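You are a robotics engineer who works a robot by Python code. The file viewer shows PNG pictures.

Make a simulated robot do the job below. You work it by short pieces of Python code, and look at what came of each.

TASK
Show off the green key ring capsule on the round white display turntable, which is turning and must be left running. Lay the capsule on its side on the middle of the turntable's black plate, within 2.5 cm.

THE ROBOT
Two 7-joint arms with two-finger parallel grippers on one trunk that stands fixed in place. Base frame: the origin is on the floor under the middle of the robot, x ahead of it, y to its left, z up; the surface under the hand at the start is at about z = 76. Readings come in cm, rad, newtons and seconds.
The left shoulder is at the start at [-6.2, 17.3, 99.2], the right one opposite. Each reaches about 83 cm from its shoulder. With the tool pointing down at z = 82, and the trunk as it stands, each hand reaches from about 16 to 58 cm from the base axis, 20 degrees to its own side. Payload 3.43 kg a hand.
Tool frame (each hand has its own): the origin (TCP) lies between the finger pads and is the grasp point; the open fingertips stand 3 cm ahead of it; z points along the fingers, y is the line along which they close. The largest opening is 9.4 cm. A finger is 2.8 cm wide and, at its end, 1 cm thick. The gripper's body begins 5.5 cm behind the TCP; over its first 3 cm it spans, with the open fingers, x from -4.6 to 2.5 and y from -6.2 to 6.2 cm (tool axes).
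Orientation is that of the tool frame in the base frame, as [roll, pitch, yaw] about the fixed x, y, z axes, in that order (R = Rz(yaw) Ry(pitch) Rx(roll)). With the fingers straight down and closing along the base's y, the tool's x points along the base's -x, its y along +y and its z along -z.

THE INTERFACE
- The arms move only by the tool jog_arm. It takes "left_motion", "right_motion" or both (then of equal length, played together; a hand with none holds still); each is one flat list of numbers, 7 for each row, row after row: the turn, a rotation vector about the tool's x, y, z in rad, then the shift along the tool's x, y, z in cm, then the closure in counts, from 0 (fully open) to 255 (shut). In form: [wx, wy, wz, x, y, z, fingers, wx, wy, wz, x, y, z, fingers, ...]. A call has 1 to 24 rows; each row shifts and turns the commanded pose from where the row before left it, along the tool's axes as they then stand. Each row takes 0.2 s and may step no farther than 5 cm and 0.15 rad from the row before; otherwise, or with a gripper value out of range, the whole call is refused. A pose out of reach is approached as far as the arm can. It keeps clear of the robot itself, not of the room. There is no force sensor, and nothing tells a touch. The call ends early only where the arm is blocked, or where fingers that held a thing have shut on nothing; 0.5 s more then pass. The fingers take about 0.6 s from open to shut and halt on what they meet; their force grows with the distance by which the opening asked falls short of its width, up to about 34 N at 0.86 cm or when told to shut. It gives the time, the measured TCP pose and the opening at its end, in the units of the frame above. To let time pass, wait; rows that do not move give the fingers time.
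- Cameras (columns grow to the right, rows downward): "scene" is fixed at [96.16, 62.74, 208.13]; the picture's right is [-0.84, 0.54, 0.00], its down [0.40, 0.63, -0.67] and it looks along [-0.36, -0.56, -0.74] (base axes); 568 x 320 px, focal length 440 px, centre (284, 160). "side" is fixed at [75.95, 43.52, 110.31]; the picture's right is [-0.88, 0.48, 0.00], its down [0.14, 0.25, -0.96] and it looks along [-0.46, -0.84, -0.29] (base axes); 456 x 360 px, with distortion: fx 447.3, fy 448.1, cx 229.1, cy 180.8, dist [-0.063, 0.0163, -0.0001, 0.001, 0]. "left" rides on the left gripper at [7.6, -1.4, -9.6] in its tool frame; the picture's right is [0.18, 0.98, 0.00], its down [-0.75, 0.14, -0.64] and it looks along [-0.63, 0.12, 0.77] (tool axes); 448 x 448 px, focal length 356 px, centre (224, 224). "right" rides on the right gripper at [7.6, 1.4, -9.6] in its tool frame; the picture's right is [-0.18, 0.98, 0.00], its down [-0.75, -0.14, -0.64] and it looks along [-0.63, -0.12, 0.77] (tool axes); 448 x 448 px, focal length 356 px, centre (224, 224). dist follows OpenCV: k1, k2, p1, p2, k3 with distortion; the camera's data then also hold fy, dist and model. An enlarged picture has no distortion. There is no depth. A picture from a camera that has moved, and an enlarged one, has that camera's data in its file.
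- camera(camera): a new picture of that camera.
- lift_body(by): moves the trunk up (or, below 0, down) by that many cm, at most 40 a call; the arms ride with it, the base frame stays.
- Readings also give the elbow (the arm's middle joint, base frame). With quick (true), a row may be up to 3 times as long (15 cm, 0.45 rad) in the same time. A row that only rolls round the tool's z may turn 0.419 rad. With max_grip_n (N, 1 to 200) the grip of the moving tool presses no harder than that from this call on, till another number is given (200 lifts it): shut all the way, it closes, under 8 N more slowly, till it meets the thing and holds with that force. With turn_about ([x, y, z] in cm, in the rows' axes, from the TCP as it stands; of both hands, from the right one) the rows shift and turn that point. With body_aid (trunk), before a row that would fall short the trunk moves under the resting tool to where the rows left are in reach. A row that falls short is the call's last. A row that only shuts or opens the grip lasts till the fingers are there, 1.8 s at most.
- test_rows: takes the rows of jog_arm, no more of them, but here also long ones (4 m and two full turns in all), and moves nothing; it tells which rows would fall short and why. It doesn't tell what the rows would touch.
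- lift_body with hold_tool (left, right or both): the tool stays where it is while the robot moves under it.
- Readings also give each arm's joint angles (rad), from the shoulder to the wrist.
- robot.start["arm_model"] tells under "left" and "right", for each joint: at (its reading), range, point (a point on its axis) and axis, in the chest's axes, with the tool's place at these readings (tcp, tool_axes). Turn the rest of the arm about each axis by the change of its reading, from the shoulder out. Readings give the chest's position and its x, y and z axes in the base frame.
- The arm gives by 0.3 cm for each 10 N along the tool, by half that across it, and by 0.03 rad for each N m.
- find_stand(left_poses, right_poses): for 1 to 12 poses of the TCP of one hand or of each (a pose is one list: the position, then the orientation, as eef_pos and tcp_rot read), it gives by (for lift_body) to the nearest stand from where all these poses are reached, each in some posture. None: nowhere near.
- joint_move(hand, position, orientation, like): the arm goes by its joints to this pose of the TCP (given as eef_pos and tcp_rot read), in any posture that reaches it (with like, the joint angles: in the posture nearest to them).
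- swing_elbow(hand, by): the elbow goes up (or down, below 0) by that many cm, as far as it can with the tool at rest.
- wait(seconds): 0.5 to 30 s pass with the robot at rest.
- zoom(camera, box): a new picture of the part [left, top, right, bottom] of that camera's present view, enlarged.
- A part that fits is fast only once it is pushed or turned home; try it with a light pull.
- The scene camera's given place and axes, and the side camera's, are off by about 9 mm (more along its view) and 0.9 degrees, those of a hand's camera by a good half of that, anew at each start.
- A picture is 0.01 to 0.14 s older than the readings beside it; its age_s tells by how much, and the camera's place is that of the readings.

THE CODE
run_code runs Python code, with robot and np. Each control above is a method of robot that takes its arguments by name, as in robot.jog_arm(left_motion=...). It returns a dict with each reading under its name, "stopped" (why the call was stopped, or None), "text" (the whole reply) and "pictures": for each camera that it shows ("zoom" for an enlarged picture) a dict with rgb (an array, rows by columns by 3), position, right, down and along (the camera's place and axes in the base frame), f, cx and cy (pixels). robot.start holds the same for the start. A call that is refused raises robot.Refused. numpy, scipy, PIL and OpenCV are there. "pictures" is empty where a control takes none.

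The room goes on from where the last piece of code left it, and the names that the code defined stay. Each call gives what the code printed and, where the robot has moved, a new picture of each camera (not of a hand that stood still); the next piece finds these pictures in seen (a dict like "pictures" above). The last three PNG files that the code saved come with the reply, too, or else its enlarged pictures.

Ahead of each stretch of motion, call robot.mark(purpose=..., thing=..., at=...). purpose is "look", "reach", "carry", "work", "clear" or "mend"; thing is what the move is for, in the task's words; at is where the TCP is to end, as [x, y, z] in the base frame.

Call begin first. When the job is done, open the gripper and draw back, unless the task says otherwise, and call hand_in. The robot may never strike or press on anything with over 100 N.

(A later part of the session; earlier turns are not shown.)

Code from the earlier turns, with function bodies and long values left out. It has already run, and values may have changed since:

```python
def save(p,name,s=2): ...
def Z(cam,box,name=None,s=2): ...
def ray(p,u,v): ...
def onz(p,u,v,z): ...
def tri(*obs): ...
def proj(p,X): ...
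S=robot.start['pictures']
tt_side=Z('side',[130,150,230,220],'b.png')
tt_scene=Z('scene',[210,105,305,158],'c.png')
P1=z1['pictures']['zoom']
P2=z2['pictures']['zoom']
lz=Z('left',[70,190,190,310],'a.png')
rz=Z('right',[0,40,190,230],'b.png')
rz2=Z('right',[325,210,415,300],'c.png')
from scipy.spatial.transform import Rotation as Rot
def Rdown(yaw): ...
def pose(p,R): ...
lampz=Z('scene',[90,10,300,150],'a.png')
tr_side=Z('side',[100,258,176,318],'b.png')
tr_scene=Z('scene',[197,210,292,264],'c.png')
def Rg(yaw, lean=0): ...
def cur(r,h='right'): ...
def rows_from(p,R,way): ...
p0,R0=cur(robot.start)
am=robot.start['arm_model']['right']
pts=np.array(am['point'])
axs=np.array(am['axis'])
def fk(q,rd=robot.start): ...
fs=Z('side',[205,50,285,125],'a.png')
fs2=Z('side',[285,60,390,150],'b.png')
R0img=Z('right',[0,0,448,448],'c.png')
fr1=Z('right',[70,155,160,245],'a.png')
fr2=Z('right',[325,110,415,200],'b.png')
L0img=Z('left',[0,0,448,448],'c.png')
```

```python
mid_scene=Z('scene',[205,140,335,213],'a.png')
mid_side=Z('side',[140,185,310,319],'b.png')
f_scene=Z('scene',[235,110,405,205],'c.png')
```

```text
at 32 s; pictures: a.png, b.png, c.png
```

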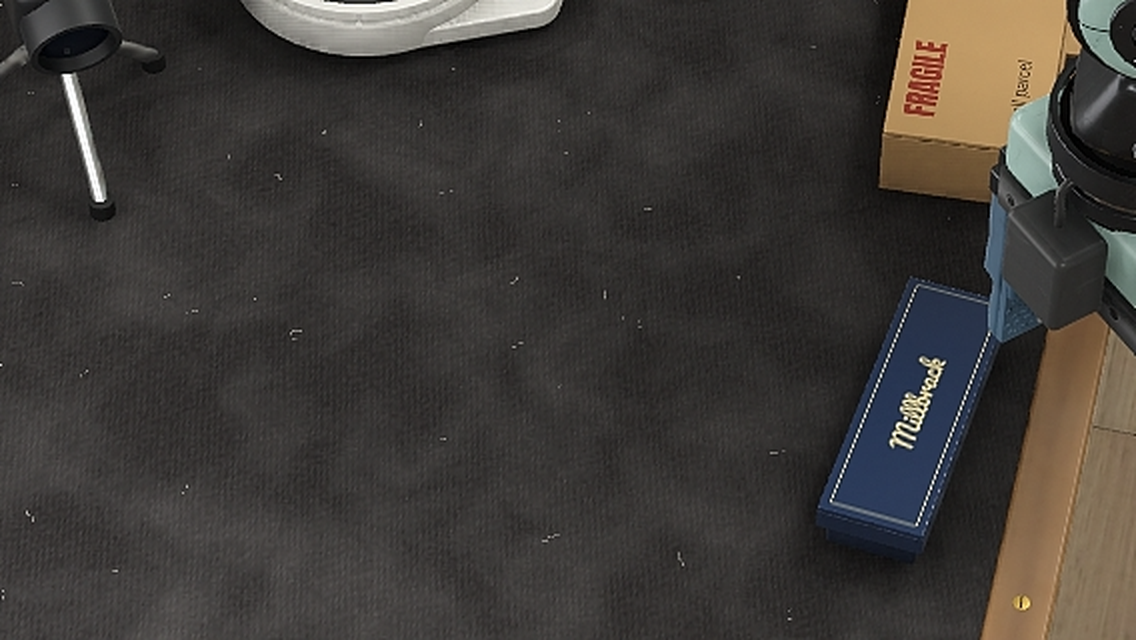

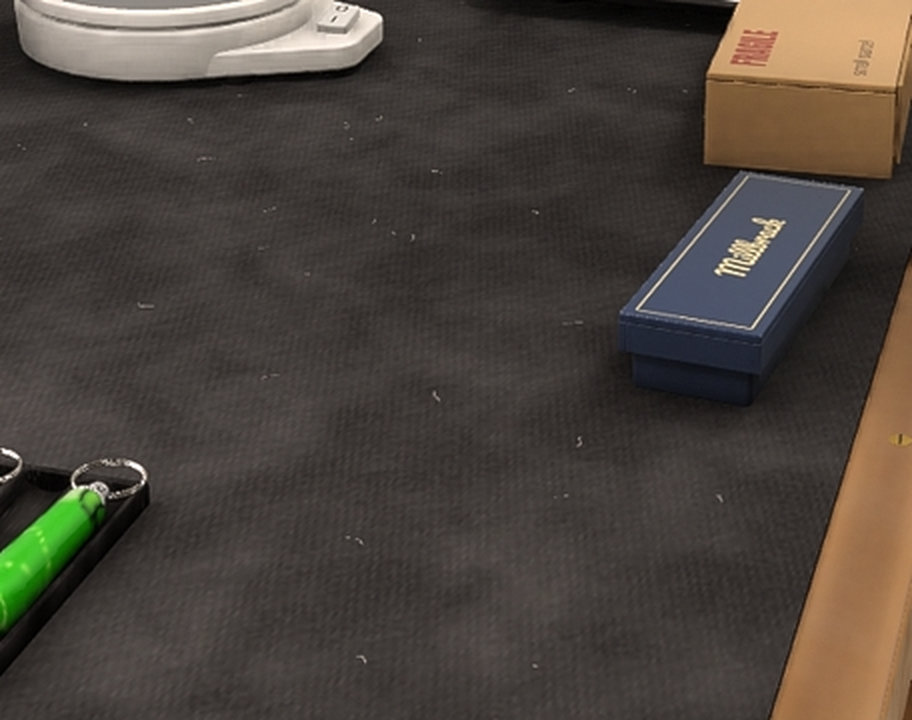

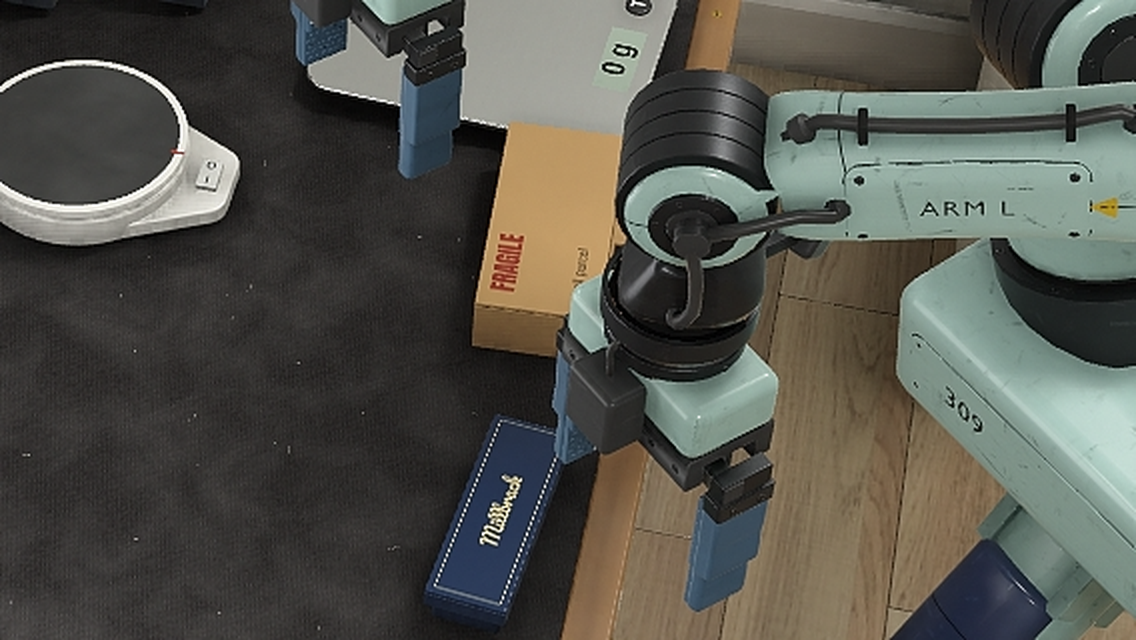

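```python
from scipy.optimize import least_squares
pl0,Rl0=cur(robot.start,'left')
def ortho(r,d,a): return Rot.from_matrix(np.array([r,d,a],float).T)
NOM={'scene':(S['scene']['position'],ortho(S['scene']['right'],S['scene']['down'],S['scene']['along'])),
     'side':(S['side']['position'],ortho(S['side']['right'],S['side']['down'],S['side']['along'])),
     'right':(np.array([7.6,1.4,-9.6]),R0.inv()*ortho(S['right']['right'],S['right']['down'],S['right']['along'])),
     'left':(np.array([7.6,-1.4,-9.6]),Rl0.inv()*ortho(S['left']['right'],S['left']['down'],S['left']['along']))}
HP={'r0':(p0,R0,9.39),'l0':(pl0,Rl0,9.38)}
def tag(cam,hp,*ps):
    for p in ps: p['cam']=cam;p['hp']=hp
tag('scene',None,P1,tt_scene,lampz,tr_scene,mid_scene,f_scene)
tag('side',None,P2,tt_side,tr_side,fs,fs2,mid_side)
tag('right','r0',rz,rz2,R0img,fr1,fr2); tag('left','l0',lz,L0img)
OBS={ # pixel coordinates in the 2x pictures
'gtip':[(tr_scene,642,378),(tr_side,354,578),(lz,422,360)],
'greytip':[(tr_scene,511,365),(tr_side,33,550),(lz,290,463)],
'btip':[(tr_scene,613,257),(tr_side,369,385)],
'gring':[(tr_scene,728,107),(tr_side,721,197)],
'gball':[(tr_scene,722,132),(tr_side,699,221)],
'bring':[(tr_scene,526,559),(P2,354,571),(lz,593,578)],
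'yring':[(tr_scene,374,534),(P2,147,538),(lz,436,674)],
'greyball':[(tr_scene,597,120),(tr_side,417,197),(rz2,473,354)],
'O':[(tt_scene,677,354),(tt_side,670,373),(rz,101,210)],
'I':[(tt_scene,669,380),(tt_side,657,391),(rz,166,241)],
'box1':[(mid_scene,831,502),(mid_side,637,309),(R0img,857,169),(L0img,103,62)],
'box2':[(mid_scene,917,526),(mid_side,753,328)],
'd1':[(tt_scene,745,573),(tt_side,733,562),(rz,600,206)],
'd2':[(tt_scene,710,592),(tt_side,679,572),(rz,628,282)],
'd3':[(mid_scene,446,192),(tt_side,440,630),(rz,765,558)],
'd4':[(mid_scene,550,539),(mid_side,436,396),(L0img,22,235)],
'd5':[(mid_scene,681,559),(mid_side,579,441),(L0img,89,172)],
'd6':[(mid_scene,777,452),(mid_side,573,323),(R0img,720,152)],
'd7':[(mid_scene,648,208),(mid_side,437,171)],
'd8':[(tr_scene,969,172),(mid_side,355,540),(L0img,228,300)],
'd9':[(tr_scene,995,342),(mid_side,362,658),(L0img,322,353)],
'd10':[(tr_scene,1066,516),(L0img,420,386)],
'd11':[(tr_scene,961,490),(L0img,381,410)],
}
# fingertip inner corners: (hand pose, sx, sy, picture,u,v)
FOBS=[('r0',1,-1,fr1,370,122),('r0',-1,-1,fr1,611,647),('r0',1,1,fr2,318,139),('r0',-1,1,fr2,281,760),
('r0',-1,-1,fs,248,582),('r0',1,-1,fs,361,574),('r0',-1,1,fs,479,638),
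('l0',-1,-1,fs2,155,556),('l0',1,-1,fs2,278,544),('l0',-1,1,fs2,540,649),
('l0',1,-1,L0img,223,260),('l0',-1,-1,L0img,227,383),('l0',1,1,L0img,697,339),('l0',-1,1,L0img,649,437),
('r0',-1,-1,tt_scene,846,178),('r0',1,-1,tt_scene,919,145)]
cams=['scene','side','right','left']
def campose(cam,hp,C,H):
    t,R=NOM[cam];c=C[cam]
    t=t+c[:3];R=R*Rot.from_rotvec(c[3:])
    if hp:
        p,Q=H[hp][:2]; return p+Q.apply(t),Q*R
    return t,R
def pr(P,X,cp):
    t,R=cp;d=R.inv().apply(np.array(X,float)-t)
    return np.stack([P['cx']+P['f']*d[...,0]/d[...,2],P['cy']+P['f']*d[...,1]/d[...,2]],-1)*2
def BA(verbose=True):
    global C,H,X,FG,ZT
    names=list(OBS);hps=list(HP)
    X0=[tri(*[(p,u/2,v/2) for p,u,v in OBS[n]])[0] for n in names]
    x0=np.concatenate([np.zeros(24),np.zeros(6*len(hps)),[1.3,0.1,3.0,75.5],np.ravel(X0)])
    def unpack(x):
        C={c:x[6*i:6*i+6] for i,c in enumerate(cams)};k=24;H={};Hd=[]
        for h in hps:
            d=x[k:k+6];k+=6;Hd.append(d);H[h]=(HP[h][0]+d[:3],HP[h][1]*Rot.from_rotvec(d[3:]),HP[h][2])
        return C,H,Hd,x[k:k+3],x[k+3],dict(zip(names,x[k+4:].reshape(-1,3)))
    def res(x,rep=False):
        C,H,Hd,FG,ZT,X=unpack(x);r=[];cache={}
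        def cp(P):
            k=(P['cam'],P['hp'])
            if k not in cache: cache[k]=campose(*k,C,H)
            return cache[k]
        def rob(e):
            n=np.linalg.norm(e)+1e-9; return e*np.sqrt(4*np.log1p(n*n/4))/n if ROB else e
        for n in names:
            es=[pr(P,X[n],cp(P))-[u,v] for P,u,v in OBS[n]]
            for e in es: r+=list(rob(e/2))
            if n[0]=='d': r+=list(rob(np.array([(X[n][2]-ZT)/0.05])))
            if rep: print(n,X[n],np.round(np.linalg.norm(es,axis=1),1))
        for h,sx,sy,P,u,v in FOBS:
            p,Q,g=H[h];e=pr(P,p+Q.apply([sx*FG[0],sy*(g/2+FG[1]),FG[2]]),cp(P))-[u,v]
            r+=list(rob(e/(5 if P['f']>1000 and P['hp'] else 2.5)))
            if rep: print(h,sx,sy,P['cam'],e.round(1))
        for c in cams:
            s=(0.9,0.012) if c in('scene','side') else (0.4,0.008)
            r+=list(C[c][:3]/s[0])+list(C[c][3:]/s[1])
        for d in Hd: r+=list(d[:3]/0.06)+list(d[3:]/0.002)
        r+=[(FG[0]-1.3)/0.15,(FG[1]-0.1)/0.2,(FG[2]-3)/0.05]
        return np.array(r)
    ROB=False;s=least_squares(res,x0,loss='soft_l1',max_nfev=25,x_scale='jac')
    ROB=True;s=least_squares(res,s.x,max_nfev=30,x_scale='jac')
    if verbose: res(s.x,True)
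    C,H,_,FG,ZT,X=unpack(s.x)
    print(C,FG,ZT,s.cost)
BA()
```

```text
gtip [ 62.185 -10.101  77.126] [1.8 0.6 0.2]
greytip [ 65.244 -12.49   77.11 ] [2.6 0.8 0.1]
btip [ 60.812 -14.123  77.169] [1.4 0.5]
gring [ 55.176 -17.175  76.82 ] [0.2 0.1]
gball [ 55.78  -16.356  77.012] [2.3 0.8]
bring [67.75  -6.869 76.738] [0.4 0.1 0.3]
yring [71.081 -9.834 76.791] [1.  0.5 0.3]
greyball [ 58.79  -18.753  77.013] [2.1 0.8 0.1]
O [ 31.209 -51.468  78.386] [0.1 0.1 0.1]
I [ 32.003 -50.661  78.221] [0.7 0.6 0.3]
box1 [ 37.728 -16.165  78.773] [0.3 0.5 0.6 0.5]
box2 [ 35.31  -13.199  78.769] [0.3 0.2]
d1 [ 33.535 -43.024  76.07 ] [0.5 1.3 1.1]
d2 [ 35.075 -42.968  76.086] [2.5 0.5 0.8]
d3 [ 41.813 -42.091  76.086] [0.9 0.2 0.5]
d4 [ 47.847 -22.495  76.073] [  0.4 170.3   0.3]
d5 [ 43.707 -18.56   76.089] [  1.7 149.5   1.4]
d6 [ 36.952 -21.325  76.066] [1.  0.3 1.3]
d7 [ 34.289 -36.386  76.075] [0.6 0.5]
d8 [ 49.883 -11.765  76.059] [0.8 0.1 1.6]
d9 [52.372 -6.264 76.065] [0.6 0.7 1. ]
d10 [53.713 -0.236 76.075] [0.4 0.9]
d11 [55.862 -2.523 76.09 ] [1.  2.9]
r0 1 -1 right [-0.8 -2. ]
r0 -1 -1 right [0.8 1.4]
r0 1 1 right [-1.1  1.4]
r0 -1 1 right [ 0.6 -1.3]
r0 -1 -1 side [0.7 0.2]
r0 1 -1 side [-0.6  0. ]
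r0 -1 1 side [ 0.4 -1. ]
l0 -1 -1 side [-0.4  0.1]
l0 1 -1 side [ 0.2 -0.7]
l0 -1 1 side [0.4 0.5]
l0 1 -1 left [0.7 0.6]
l0 -1 -1 left [-0.9 -4.6]
l0 1 1 left [-0.2 -0.5]
l0 -1 1 left [0.1 3.1]
r0 -1 -1 scene [-1.8 -0.5]
r0 1 -1 scene [0.1 1. ]
{'scene': array([ 0.408,  0.556,  1.022,  0.001,  0.   , -0.017]), 'side': array([-0.213, -0.85 , -0.144,  0.008, -0.   ,  0.002]), 'right': array([ 0.097, -0.415,  0.465, -0.002,  0.005,  0.005]), 'left': array([ 0.386, -0.235, -0.07 ,  0.002, -0.004,  0.003])} [1.369 0.07  2.997] 76.07568340879524 45.14082381155893
at 32 s; pictures: none, as the robot has not moved
```

```python
OBS['d4'][1]=(mid_side,270,376);OBS['d5'][1]=(mid_side,436,396)
def bright(p,name,s=2,g=0.45):
    a=(255*(p['rgb']/255.)**g).astype(np.uint8); save({'rgb':a},name,s)
bright(tr_side,'a.png')
tr_side2=Z('side',[48,292,124,352]);tag('side',None,tr_side2);bright(tr_side2,'b.png')
bright(tr_scene,'c.png')
```

```text
at 34 s; pictures: a.png, b.png, c.png
```

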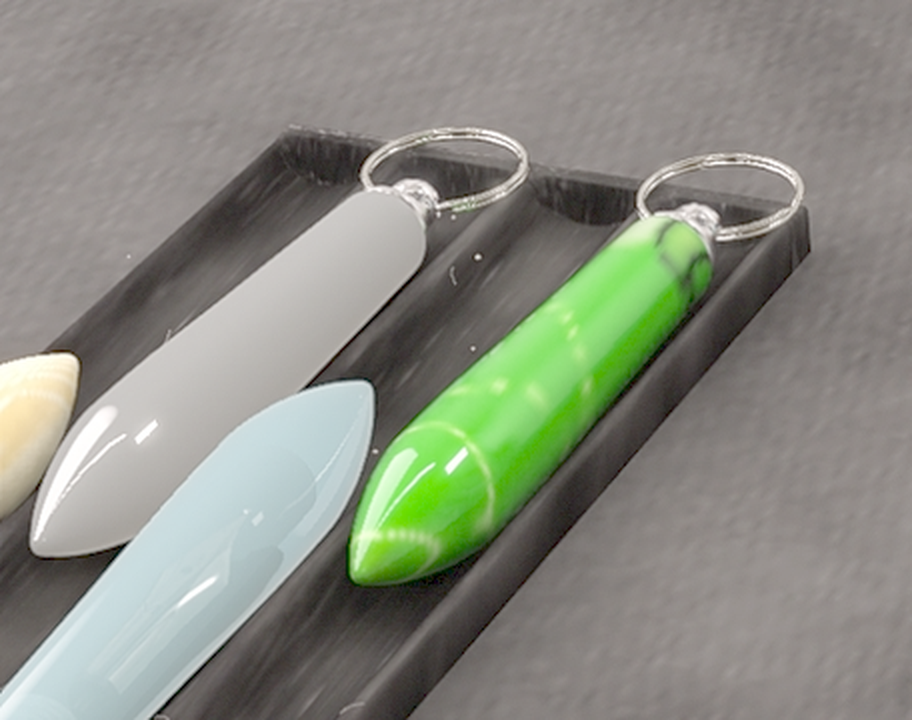

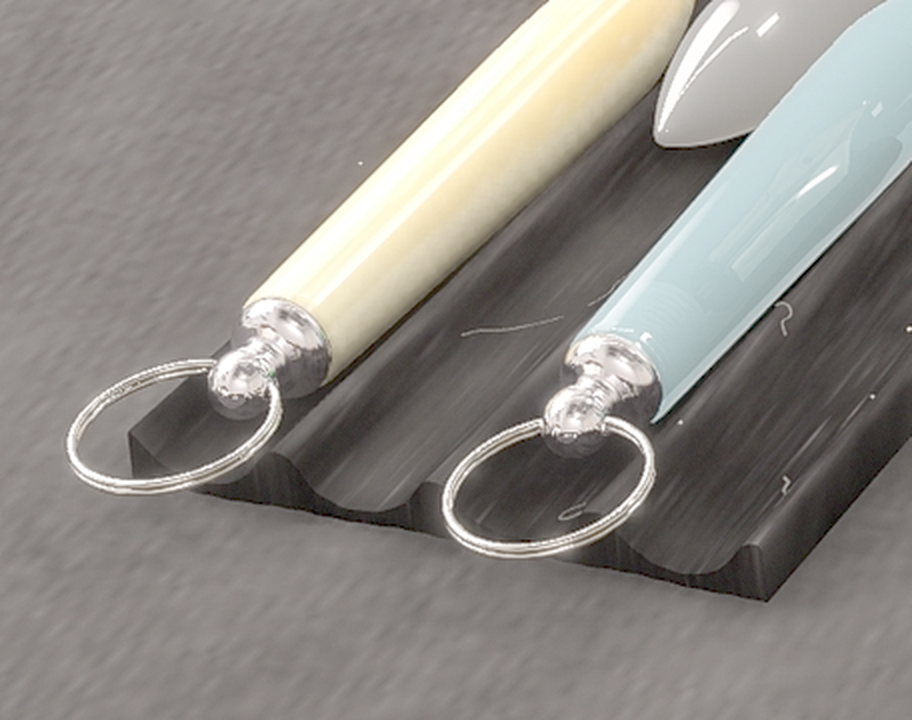

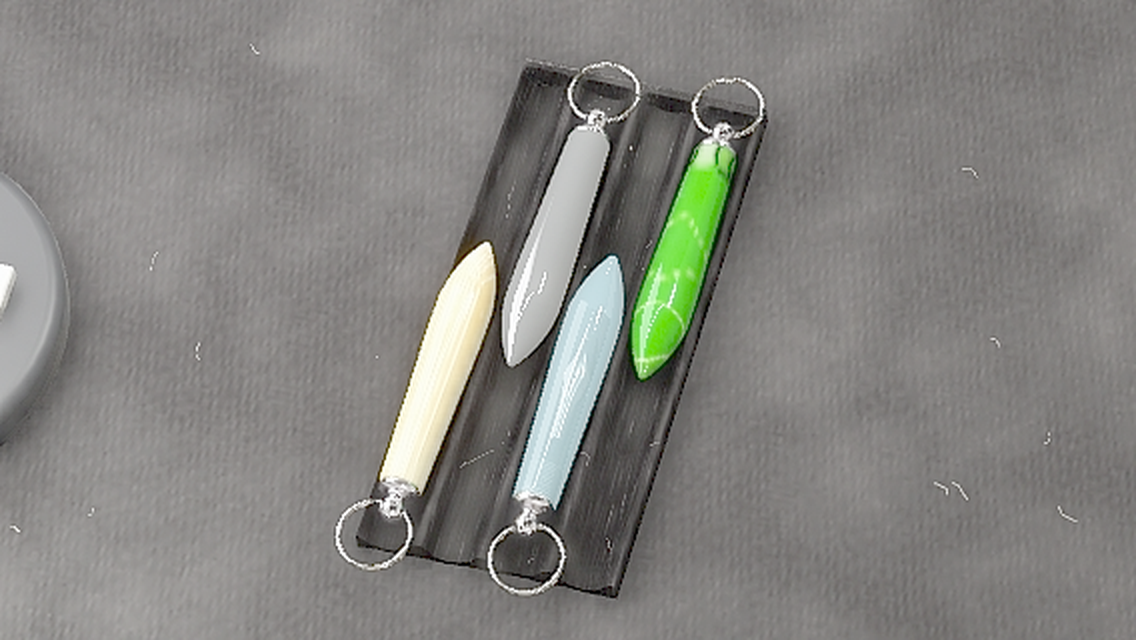

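```python
OBS['trayA']=[(tr_side2,760,545),(tr_scene,615,584),(lz,707,529)]
OBS['trayAb']=[(tr_side2,767,601),(tr_scene,618,598)]
OBS['trayC']=[(tr_side,291,124),(tr_scene,528,59),(rz2,216,413)]
OBS['d12']=[(tr_side2,360,163),(tr_scene,377,357)]
BA(False)
def ray2(P,u,v):
    t,R=campose(P['cam'],P['hp'],C,H); d=R.apply([(u/2-P['cx'])/P['f'],(v/2-P['cy'])/P['f'],1]); return t,d/np.linalg.norm(d)
def onz2(P,u,v,z):
    o,d=ray2(P,u,v);return o+d*(z-o[2])/d[2]
def pr2(P,Xs): return pr(P,Xs,campose(P['cam'],P['hp'],C,H))
def frame():
    global O_,U_,V_
    O_=X['gball'].copy();U_=X['gtip']-O_;U_[2]=0;U_/=np.linalg.norm(U_);V_=np.cross([0,0,1],U_)
def loc(p): return np.array([(p-O_)@U_,(p-O_)@V_,p[2]])
frame();print(O_,np.degrees(np.arctan2(U_[1],U_[0])))
for n in ('gtip','btip','greytip','greyball','gring','trayA','trayAb','trayC'): print(n,loc(X[n]))
for u,v in [(699,146),(737,152),(668,220),(717,232),(637,310),(686,330),(590,222),(580,262)]: print(u,v,loc(onz2(tr_scene,u,v,77.05)))
# plate circle from dark/white edge
from scipy.ndimage import map_coordinates
def edge_pts(P,c,r,z,angs):
    g=P['rgb'].astype(float).mean(2);out=[]
    for a in angs:
        rr=np.linspace(r-1.2,r+1.2,241);Q=np.stack([c[0]+rr*np.cos(a),c[1]+rr*np.sin(a),np.full_like(rr,z)],1)
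        uv=pr2(P,Q)/2
        if uv.min()<1 or uv[:,0].max()>g.shape[1]-2 or uv[:,1].max()>g.shape[0]-2: continue
        s=map_coordinates(g,[uv[:,1]-.5,uv[:,0]-.5],order=1);lo=np.median(s[:20]);hi=s.max()
        if hi<190 or hi-lo<60: continue
        i=np.argmax(s>(lo+hi)/2);out.append(uv[i]*2)
    return out
def fitplate(Ps,x0):
    E=[(P,edge_pts(P,x0[:2],x0[3],x0[2],np.radians(np.arange(0,360,6)))) for P in Ps]
    rays=[[ray2(P,*uv) for uv in e] for P,e in E]
    def res(x): return np.array([np.linalg.norm((o+d*(x[2]-o[2])/d[2])[:2]-x[:2])-x[3] for rs in rays for o,d in rs])
    s=least_squares(res,x0,loss='cauchy',f_scale=0.05);print([len(e) for _,e in E],s.x,np.median(abs(s.fun)));return s.x
PL=fitplate([tt_scene,tt_side,rz],[37.5,-57.2,79.6,6.1]);PL=fitplate([tt_scene,tt_side,rz],PL)
# rate of the plate
for i in range(6):
    r=robot.zoom(camera='scene',box=[210,105,305,158]);P=r['pictures']['zoom'];tag('scene',None,P)
    a=P['rgb'].astype(int);m=(a[...,0]-a[...,1]>60)&(a[...,0]-a[...,2]>60);v,u=np.nonzero(m)
    q=onz2(P,2*u.mean()+1,2*v.mean()+1,PL[2])-PL[:3];print(r.get('time_s'),r['text'][:60],P['age_s'],np.degrees(np.arctan2(q[1],q[0])))
```

```text
{'scene': array([ 0.451,  0.507,  1.027,  0.001,  0.001, -0.018]), 'side': array([-0.274, -0.878, -0.203,  0.009, -0.001,  0.001]), 'right': array([ 0.1  , -0.432,  0.461, -0.002,  0.006,  0.005]), 'left': array([ 0.374, -0.242, -0.074,  0.003, -0.003,  0.004])} [1.37  0.071 2.997] 76.10381073146638 18.111210118170103
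[ 55.74  -16.337  77.013] 44.338216949314614
gtip [ 8.943  0.    77.119]
btip [ 5.153 -1.916 77.162]
greytip [ 9.459 -3.845 77.098]
greyball [ 0.502 -3.813 77.03 ]
gring [-1.003 -0.165 76.822]
trayA [15.387  1.093 76.718]
trayAb [15.459  1.164 76.105]
trayC [-1.214 -6.62  76.803]
699 146 [ 0.727 -0.593 77.05 ]
737 152 [ 0.657  0.578 77.05 ]
668 220 [ 3.485 -0.764 77.05 ]
717 232 [ 3.538  0.77  77.05 ]
637 310 [ 6.71  -0.776 77.05 ]
686 330 [ 7.019  0.813 77.05 ]
590 222 [ 4.115 -3.002 77.05 ]
580 262 [ 5.528 -2.885 77.05 ]
[60, 59, 28] [ 37.517 -57.076  79.707   6.364] 0.007480054787768253
[60, 59, 29] [ 37.517 -57.075  79.707   6.364] 0.009909600364112148
None 5.98 times; it has an f, cx and cy of its own 0.045 -130.80086016859656
None 5.98 times; it has an f, cx and cy of its own 0.035 -118.82445019312524
None 5.98 times; it has an f, cx and cy of its own 0.042 -105.97046499064658
None 5.98 times; it has an f, cx and cy of its own 0.05 -93.15837492466068
None 5.98 times; it has an f, cx and cy of its own 0.04 -81.11421087427607
None 5.98 times; it has an f, cx and cy of its own 0.044 -70.05630613656963
at 39 s; pictures: 044_zoom.png, 045_zoom.png, 046_zoom.png
```

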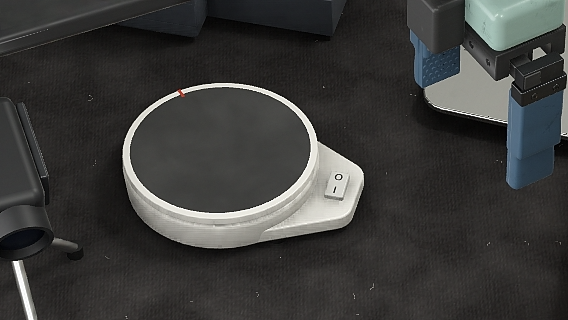

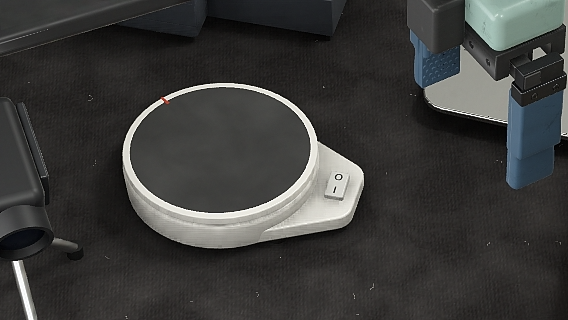

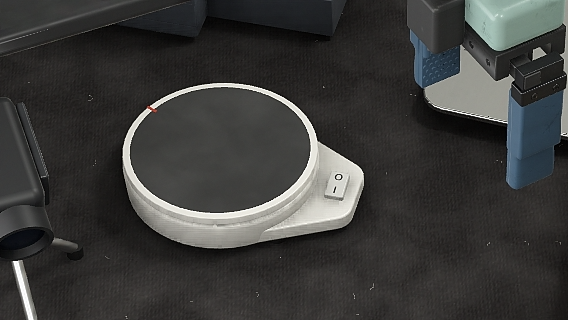

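```python
from scipy.spatial.transform import Slerp
from math import comb
def bez(cp,n=400):
    cp=np.array(cp,float);k=len(cp)-1;t=np.linspace(0,1,n)[:,None]
    return sum(comb(k,i)*t**i*(1-t)**(k-i)*cp[i] for i in range(k+1))
def ease(n,a=3,b=4):
    w=np.array([min(1,(i+0.7)/a,(n-i-0.4)/b) for i in range(n)]);return np.minimum(np.cumsum(w)/w.sum(),1)
def along(B,fr):
    L=np.r_[0,np.cumsum(np.linalg.norm(np.diff(B,axis=0),axis=1))]
    return np.stack([np.interp(fr*L[-1],L,B[:,i]) for i in range(3)],1)
YAW=np.degrees(np.arctan2(U_[1],U_[0]));LEAN=11
RG=Rg(YAW,LEAN);zt=RG.apply([0,0,1])
low=O_+2.0*U_;low[2]=76.8     # lowest fingertip corner
PG=low-RG.apply([1.37,0,3]);PRE=PG-4.0*zt
print(PG,PRE)
fr=ease(14);Pw=along(bez([p0,p0+[4,2,-12],PRE+[-7,-6,5],PRE]),fr)
sl=Slerp([0,1],Rot.concatenate([R0,RG]))
way=[(Pw[i],sl(fr[i]),round(182*min(1,(i+1)/10))) for i in range(14)]
rows=rows_from(p0,R0,way);A=np.array(rows).reshape(-1,7)
print(np.linalg.norm(A[:,3:6],axis=1),np.linalg.norm(A[:,:3],axis=1));print(Pw)
t=robot.test_rows(right_motion=rows)['text'];print(t)
if 'every row is in reach' in t:
    robot.mark(purpose='reach',thing='green key ring capsule',at=PRE.tolist())
    r1=robot.jog_arm(right_motion=rows);print(r1['text'])
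```

```text
[ 57.723 -14.4    80.006] [ 57.177 -14.933  83.933]
[0.804 1.951 3.095 3.44  3.443 3.444 3.445 3.445 3.446 3.445 3.101 2.239
 1.378 0.517] [0.017 0.042 0.066 0.074 0.074 0.074 0.074 0.074 0.074 0.074 0.066 0.048
 0.029 0.011]
[[ 31.768 -32.992 100.655]
 [ 32.554 -32.558  98.923]
 [ 34.164 -31.592  96.462]
 [ 36.347 -30.201  94.196]
 [ 38.786 -28.583  92.382]
 [ 41.36  -26.825  90.919]
 [ 44.    -24.976  89.7  ]
 [ 46.662 -23.068  88.633]
 [ 49.32  -21.116  87.635]
 [ 51.949 -19.132  86.621]
 [ 54.26  -17.33   85.611]
 [ 55.874 -16.026  84.767]
 [ 56.829 -15.23   84.174]
 [ 57.177 -14.933  83.933]]
every row is in reach
time_s: 44.5
left_eef_pos: [36.42, -1.35, 102.69]
left_tcp_rot: [-3.141, 0.0, 3.141]
left_finger_gap: 9.38
left_joint angles: [-0.586, 0.476, 0.061, 1.386, -0.407, 1.384, 0.714]
left_elbow: [12.76, 17.15, 125.75]
right_eef_pos: [57.22, -15.03, 84.08]
right_tcp_rot: [-3.139, 0.194, -2.367]
right_finger_gap: 2.71
right_joint angles: [0.014, 1.028, 0.269, 0.695, -0.496, 1.19, -0.609]
right_elbow: [24.86, -21.65, 107.8]
right joints allow a turn about the tool's z of: [3.84, -2.443]
trunk travel left (down, up): [-27.0, 6.6]
chest position: [-9.12, 0.02, 99.67]
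chest axes: [[0.9885, 0.0, -0.1512], [0.0, 1.0, 0.0], [0.1512, 0.0, 0.9885]]
at 45 s; pictures: scene, right, side
```

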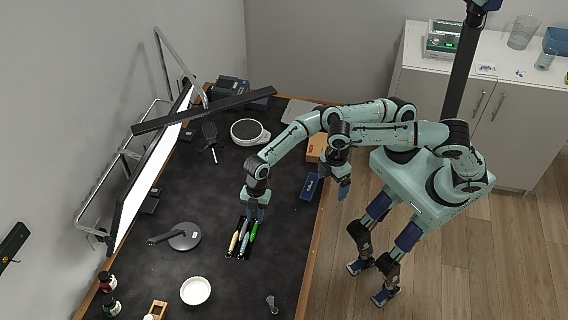

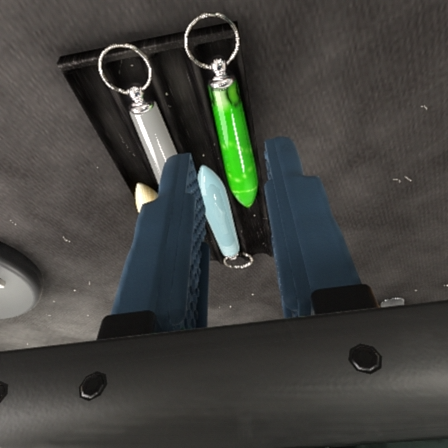

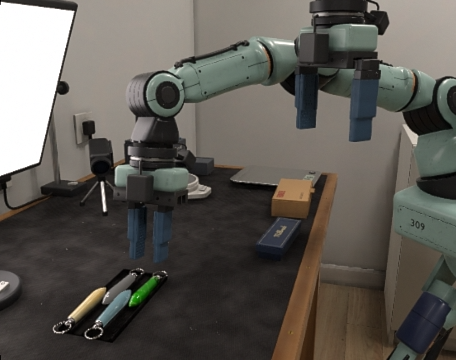

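```python
p1,R1=cur(r1);HP['r1']=(p1,R1,r1['right_finger_gap'])
h1=Z('right',[50,5,320,275],'a.png');tag('right','r1',h1)
s1=Z('side',[100,235,195,310],'b.png');tag('side',None,s1)
c1=Z('scene',[203,195,298,249],'c.png');tag('scene',None,c1)
for n in ('gtip','btip','gball','gring','greyball','trayC'): print(n,pr2(h1,X[n]))
for sx in (1,-1):
    for sy in (-1,1):
        q=p1+R1.apply([sx*FG[0],sy*(2.71/2+FG[1]),FG[2]]);print(sx,sy,loc(q),pr2(h1,q),pr2(s1,q),pr2(c1,q))
print(fk(r1['right_joint angles'],r1)[0], R1.inv().apply(h1['position']-p1))
```

```text
Traceback (most recent call last):
  File "code14", line 6, in <module>
    for n in ('gtip','btip','gball','gring','greyball','trayC'): print(n,pr2(h1,X[n]))
                                                                         ~~~^^^^^^^^^
  File "code12", line 11, in pr2
    def pr2(P,Xs): return pr(P,Xs,campose(P['cam'],P['hp'],C,H))
                                  ~~~~~~~^^^^^^^^^^^^^^^^^^^^^^
  File "code10", line 51, in campose
    p,Q=H[hp][:2]; return p+Q.apply(t),Q*R
        ~^^^^
KeyError: 'r1'
at 48 s; pictures: a.png, b.png, c.png
```

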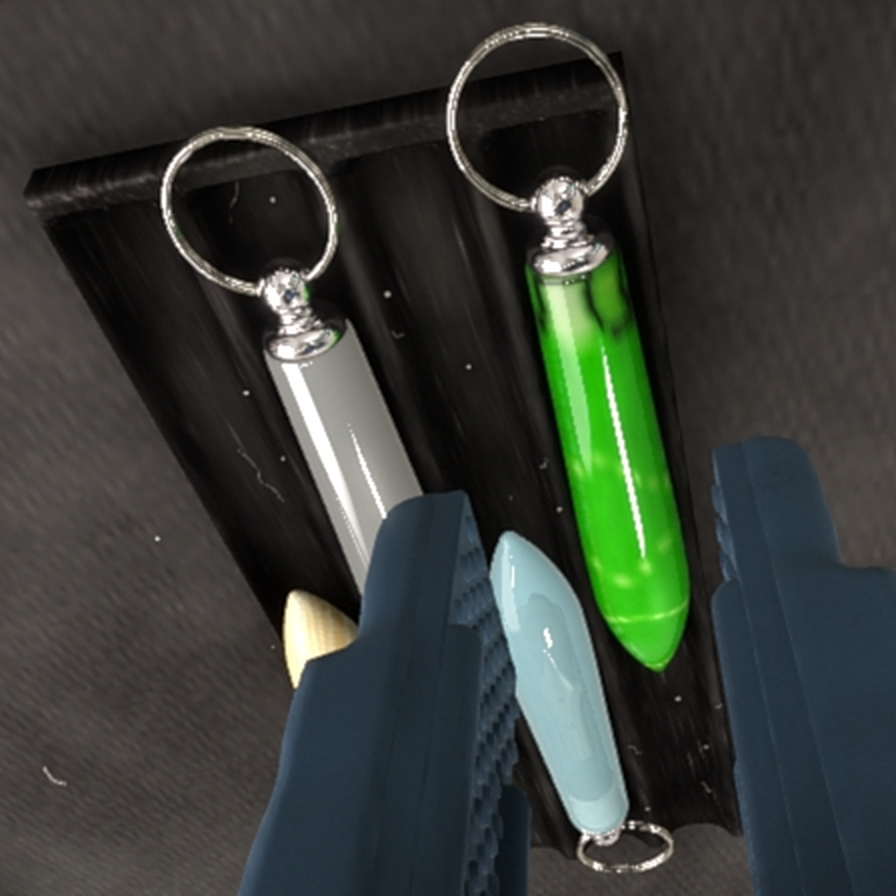

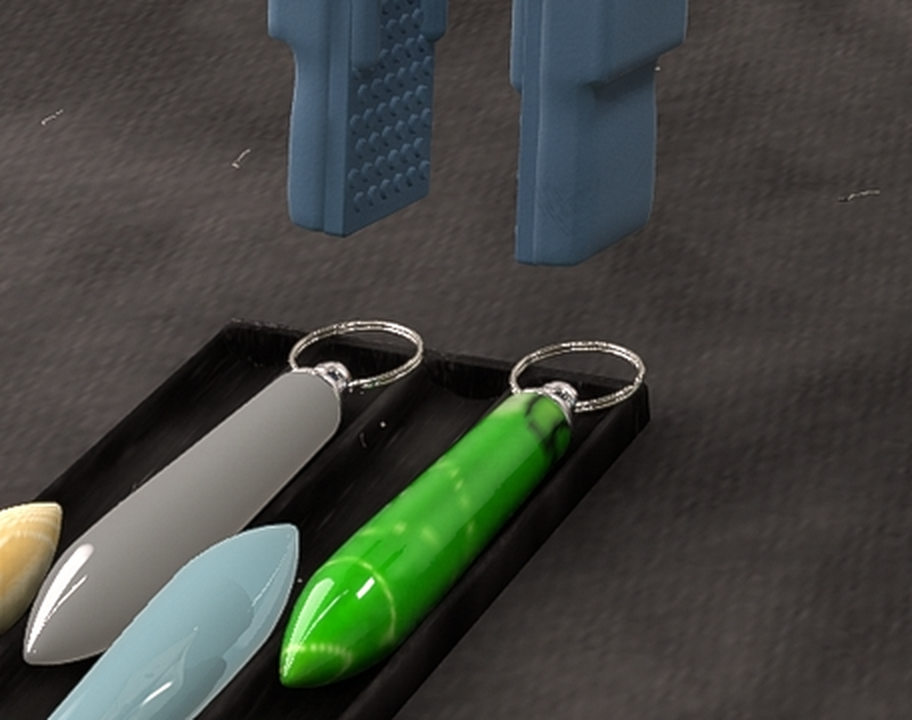

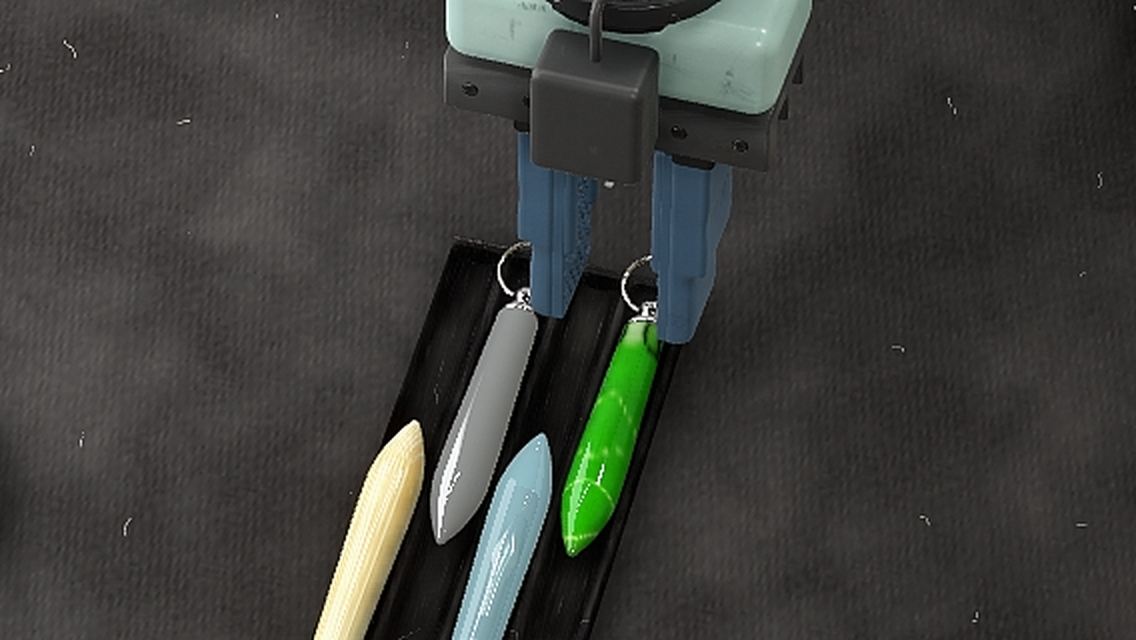

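```python
OBS['gtip'].append((h1,659,669));OBS['btip'].append((h1,508,534));OBS['gball'].append((h1,560,200));OBS['gring'].append((h1,538,117))
OBS['greyball'].append((h1,285,291));OBS['trayC'].append((h1,26,200));OBS['bring'].append((h1,625,847))
OBS['d13']=[(h1,157,539),(tr_side,129,257),(rz2,428,606)]
OBS['sp1']=[(h1,387,294),(tr_side,478,257),(tr_scene,631,148)]
FOBS+=[('r1',1,-1,h1,466,490),('r1',1,1,h1,713,447),('r1',-1,-1,s1,343,238),('r1',1,-1,s1,429,196),('r1',-1,1,s1,515,262),('r1',-1,-1,c1,564,318),('r1',-1,1,c1,659,339)]
BA();frame()
for n in ('gtip','gball','btip','greytip','greyball','gring','trayA','trayAb','trayC'): print(n,loc(X[n]))
ph,Rh,_=H['r1'];print(ph,p1,PRE,fk(r1['right_joint angles'],r1)[0], R1.inv().apply(h1['position']-p1))
for sx in (1,-1):
    for sy in (-1,1):
        q=ph+Rh.apply([sx*FG[0],sy*(2.71/2+FG[1]),FG[2]]);print(sx,sy,loc(q),loc(q+4*zt))
```

```text
gtip [ 62.185 -10.028  77.131] [0.8 0.9 0.4 1.5]
greytip [ 65.249 -12.416  77.117] [1.8 0.5 0.1]
btip [ 60.807 -14.092  77.149] [2.2 0.6 0.3]
gring [ 55.176 -17.11   76.826] [1.1 0.8 1.2]
gball [ 55.796 -16.356  76.993] [2.2 2.7 1.4]
bring [67.752 -6.773 76.763] [0.8 0.5 1.2 1.5]
yring [71.088 -9.754 76.798] [0.2 0.3 0.4]
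greyball [ 58.814 -18.751  77.008] [2.5 3.2 1.1 1.2]
O [ 31.232 -51.461  78.407] [0.3 0.4 0.4]
I [ 32.025 -50.656  78.24 ] [0.5 0.4 0.1]
box1 [ 37.744 -16.14   78.777] [0.5 0.7 1.3 0.8]
box2 [ 35.318 -13.17   78.781] [0.2 0.2]
d1 [ 33.555 -43.018  76.091] [0.6 1.3 1. ]
d2 [ 35.095 -42.962  76.105] [2.6 0.5 0.8]
d3 [ 41.832 -42.084  76.102] [0.8 0.4 0.5]
d4 [ 47.812 -22.418  76.109] [1.8 1.8 0.4]
d5 [ 43.721 -18.519  76.119] [1.6 0.5 1.6]
d6 [ 36.965 -21.309  76.083] [0.8 0.4 1. ]
d7 [ 34.308 -36.369  76.098] [0.5 0.5]
d8 [ 49.898 -11.707  76.079] [0.9 0.3 1.8]
d9 [52.384 -6.201 76.084] [0.8 0.9 1.1]
d10 [53.729 -0.173 76.095] [0.4 1. ]
d11 [55.881 -2.456 76.112] [1.  2.7]
trayA [66.037 -4.737 76.735] [0.6 1.5 1.1]
trayAb [66.036 -4.652 76.11 ] [0.4 1.2]
trayC [ 59.54  -21.949  76.78 ] [0.8 1.3 0.1 0.3]
d12 [ 68.178 -15.332  76.108] [0.3 0.5]
d13 [ 64.822 -18.616  76.1  ] [  1.4 210.2   1.1]
sp1 [ 58.37  -17.517  76.598] [0.  0.1 0.3]
r0 1 -1 right [-0.7 -1.4]
r0 -1 -1 right [1.1 1.8]
r0 1 1 right [-0.5  0.3]
r0 -1 1 right [ 1.6 -2.4]
r0 -1 -1 side [1.  0.2]
r0 1 -1 side [-0.4  0.1]
r0 -1 1 side [ 0.4 -1.3]
l0 -1 -1 side [-0.3  0. ]
l0 1 -1 side [ 0.3 -0.6]
l0 -1 1 side [0.  0.1]
l0 1 -1 left [1.  0.6]
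l0 -1 -1 left [-0.7 -4.8]
l0 1 1 left [-0.4 -0.5]
l0 -1 1 left [-0.1  2.9]
r0 -1 -1 scene [-1.6 -0.6]
r0 1 -1 scene [0.2 1.1]
r1 1 -1 right [-1.   0.4]
r1 1 1 right [-0.6  0.7]
r1 -1 -1 side [1.2 0. ]
r1 1 -1 side [-0.1 -1. ]
r1 -1 1 side [0.3 1.2]
r1 -1 -1 scene [-1.1  1.6]
r1 -1 1 scene [-2.3  0.6]
{'scene': array([ 0.551,  0.731,  1.013,  0.002,  0.   , -0.018]), 'side': array([-0.245, -0.791, -0.198,  0.009, -0.001,  0.001]), 'right': array([ 0.089, -0.416,  0.471, -0.002,  0.004,  0.005]), 'left': array([ 0.393, -0.263, -0.073,  0.001, -0.002,  0.003])} [1.368 0.069 2.995] 76.09886412508982 39.00050373697995
gtip [ 8.992  0.    77.131]
gball [ 0.     0.    76.993]
btip [ 5.154 -1.918 77.149]
greytip [ 9.49  -3.853 77.117]
greyball [ 0.459 -3.826 77.008]
gring [-0.97  -0.1   76.826]
trayA [15.453  1.049 76.735]
trayAb [15.512  1.111 76.11 ]
trayC [-1.275 -6.609 76.78 ]
[ 57.213 -15.036  84.077] [ 57.22 -15.03  84.08] [ 57.177 -14.933  83.933] [ 57.214 -14.934  83.96 ] [ 7.71   1.465 -9.519]
1 -1 [ 1.16  -1.485 80.877] [ 1.923 -1.49  76.951]
1 1 [ 1.181  1.363 80.872] [ 1.944  1.358 76.945]
-1 -1 [ 3.845 -1.504 81.405] [ 4.608 -1.509 77.478]
-1 1 [ 3.866  1.344 81.399] [ 4.629  1.339 77.472]
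at 48 s; pictures: none, as the robot has not moved
```

```python
lowc=ph+Rh.apply([FG[0],0,FG[2]]);tgt=O_+2.1*U_;tgt[2]=76.80
D=tgt-lowc;d=RG.inv().apply(D);print(D,d)
fr=np.diff(np.r_[0,ease(6,2,4)])
rows=sum([[0,0,0,*map(float,d*f),182] for f in fr],[])
robot.mark(purpose='reach',thing='green key ring capsule',at=(p1+D).tolist())
r2=robot.jog_arm(right_motion=rows);print(r2['text'])
p2,R2=cur(r2);HP['r2']=H['r2']=(p2,R2,r2['right_finger_gap'])
h2=Z('right',[110,50,330,270],'a.png');tag('right','r2',h2)
s2=Z('side',[105,255,181,315],'b.png');tag('side',None,s2)
for n in ('gtip','gball','gring','greyball'): print(n,pr2(h2,X[n]),pr2(s2,X[n]))
for sx in (1,-1):
    for sy in (-1,1):
        q=p2+R2.apply([sx*FG[0],sy*(2.71/2+FG[1]),FG[2]]);print(sx,sy,loc(q),pr2(h2,q),pr2(s2,q))
```

```text
[ 0.618  0.697 -4.074] [-0.135  0.067  4.177]
time_s: 50.5
left_eef_pos: [36.42, -1.35, 102.7]
left_tcp_rot: [-3.141, 0.0, 3.141]
left_finger_gap: 9.38
left_joint angles: [-0.586, 0.476, 0.061, 1.386, -0.407, 1.384, 0.714]
left_elbow: [12.76, 17.15, 125.75]
right_eef_pos: [57.65, -14.29, 79.8]
right_tcp_rot: [-3.139, 0.193, -2.369]
right_finger_gap: 2.71
right_joint angles: [0.017, 1.121, 0.257, 0.639, -0.499, 1.148, -0.616]
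right_elbow: [25.73, -20.85, 104.89]
right joints allow a turn about the tool's z of: [3.84, -2.443]
trunk travel left (down, up): [-27.0, 6.6]
chest position: [-9.12, 0.02, 99.67]
chest axes: [[0.9885, 0.0, -0.1511], [0.0, 1.0, 0.0], [0.1511, 0.0, 0.9885]]
gtip [565.285 850.428] [295.096 614.043]
gball [413.415 232.735] [636.522 257.177]
gring [372.683 111.992] [661.997 233.206]
greyball [-11.488 364.099] [354.051 232.348]
1 -1 [ 1.991 -1.262 76.602] [326.279 418.515] [479.473 344.207]
1 1 [ 2.015  1.585 76.595] [629.923 366.105] [684.118 377.805]
-1 -1 [ 4.676 -1.284 77.127] [389.714 646.544] [374.577 411.271]
-1 1 [ 4.7    1.564 77.119] [659.532 605.12 ] [586.329 447.099]
at 52 s; pictures: scene, right, side, a.png, b.png
```

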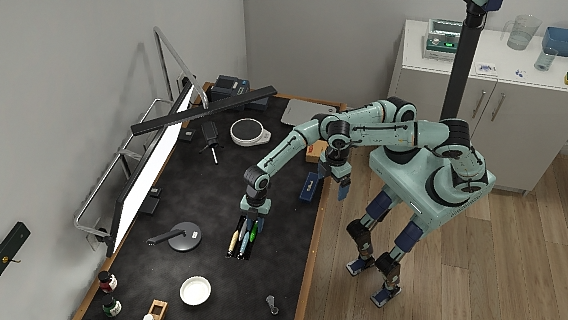

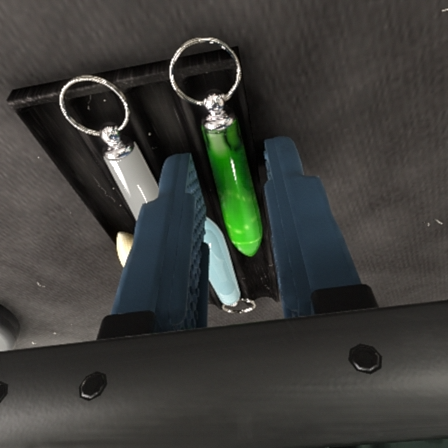

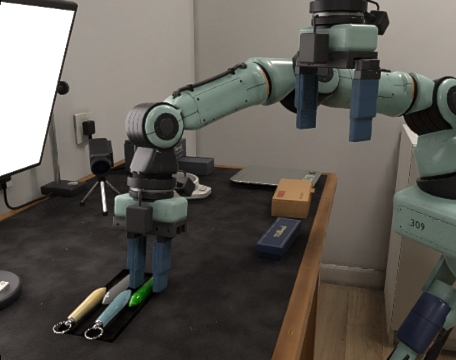

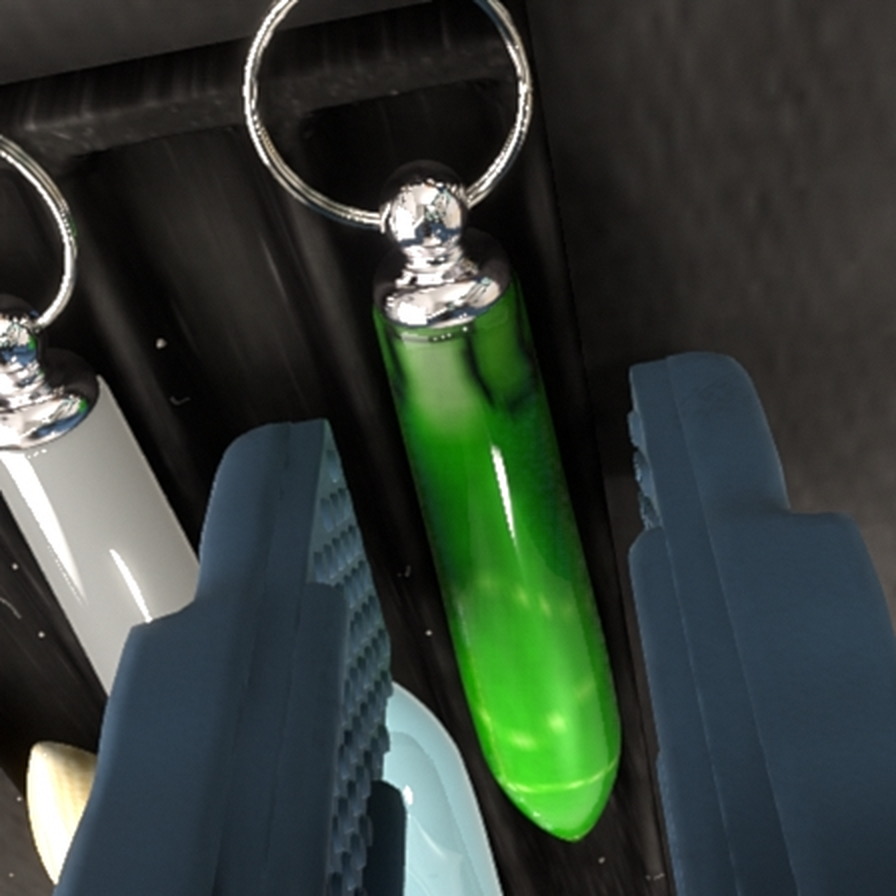

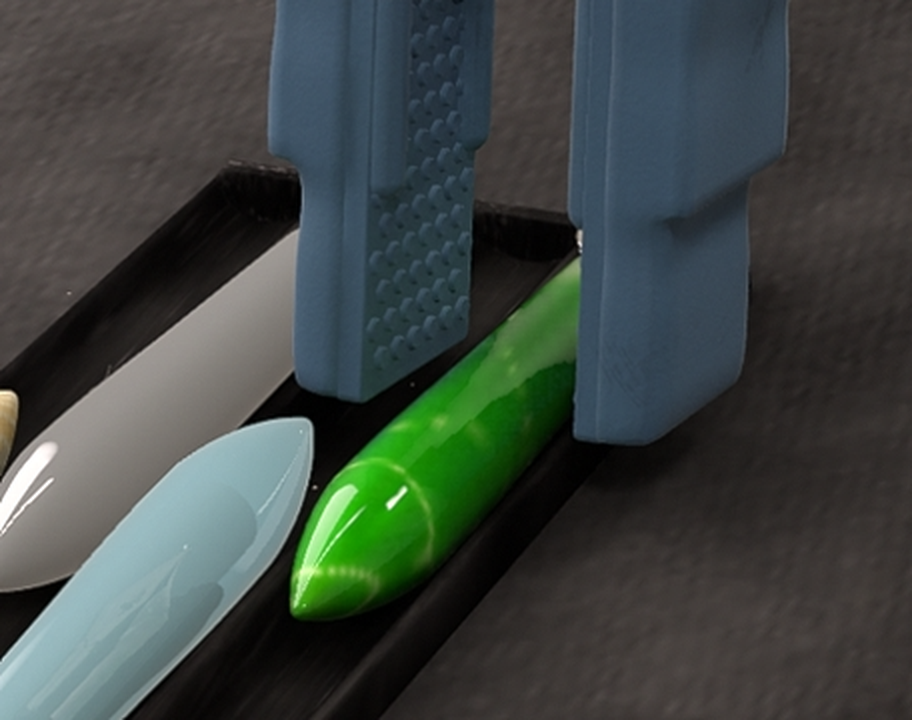

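```python
def handfit(name,obs,fobs):
    p,R,g=HP[name]
    def res(x):
        H[name]=(p+x[:3],R*Rot.from_rotvec(x[3:]),g);q,Q,_=H[name];r=[]
        for n,P,u,v in obs: r+=list((pr2(P,X[n])-[u,v])/3)
        for sx,sy,P,u,v in fobs: r+=list((pr2(P,q+Q.apply([sx*FG[0],sy*(g/2+FG[1]),FG[2]]))-[u,v])/2)
        return np.r_[r,x[:3]/0.12,x[3:]/0.002]
    s=least_squares(res,np.zeros(6));print(s.x,np.round(res(s.x),1));return H[name]
ph2,Rh2,_=handfit('r2',[('gtip',h2,573,840),('gball',h2,425,215),('gring',h2,388,88),('sp1',h2,161,344)],[(-1,-1,s2,362,403),(1,-1,s2,468,336),(-1,1,s2,573,439)])
for sx in (1,-1):
    for sy in (-1,1): print(sx,sy,loc(ph2+Rh2.apply([sx*FG[0],sy*(2.71/2+FG[1]),FG[2]])))
print(ph2,PRE+D,fk(r2['right_joint angles'],r2)[0])
```

```text
[ 0.138 -0.04   0.127  0.     0.    -0.   ] [ 0.2 -0.7  0.5 -0.6 -0.5  1.2 -0.1 -0.2  0.   0.2 -0.2  0.2  0.4  0.1
  1.1 -0.3  1.1  0.1  0.2 -0. ]
1 -1 [ 2.06  -1.388 76.729]
1 1 [ 2.084  1.46  76.722]
-1 -1 [ 4.745 -1.409 77.253]
-1 1 [ 4.769  1.439 77.246]
[ 57.788 -14.33   79.927] [ 57.795 -14.236  79.858] [ 57.767 -14.343  79.829]
at 52 s; pictures: none, as the robot has not moved
```

```python
robot.mark(purpose='reach',thing='green key ring capsule',at=(ph2+[0,0,0.07]).tolist())
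r3=robot.jog_arm(right_motion=[0,0,0,0,0,-0.07,190, 0,0,0,0,0,0,255],max_grip_n=15);print(r3['text'])
p3,R3=cur(r3);HP['r3']=H['r3']=(p3,R3,r3['right_finger_gap'])
h3=Z('right',[110,30,350,270],'a.png');tag('right','r3',h3)
s3=Z('side',[105,255,181,315],'b.png');tag('side',None,s3)
```

```text
time_s: 54.3
left_eef_pos: [36.42, -1.35, 102.69]
left_tcp_rot: [-3.141, 0.0, 3.141]
left_finger_gap: 9.38
left_joint angles: [-0.586, 0.476, 0.061, 1.386, -0.407, 1.384, 0.714]
left_elbow: [12.76, 17.15, 125.75]
right_eef_pos: [57.77, -14.24, 79.83]
right_tcp_rot: [-3.141, 0.194, -2.369]
right_finger_gap: 1.35
right_joint angles: [0.016, 1.119, 0.257, 0.641, -0.497, 1.148, -0.616]
right_elbow: [25.73, -20.85, 104.89]
right joints allow a turn about the tool's z of: [3.84, -2.443]
trunk travel left (down, up): [-27.0, 6.6]
chest position: [-9.12, 0.02, 99.67]
chest axes: [[0.9885, 0.0, -0.1511], [0.0, 1.0, 0.0], [0.1511, 0.0, 0.9885]]
at 56 s; pictures: scene, right, side, a.png, b.png
```

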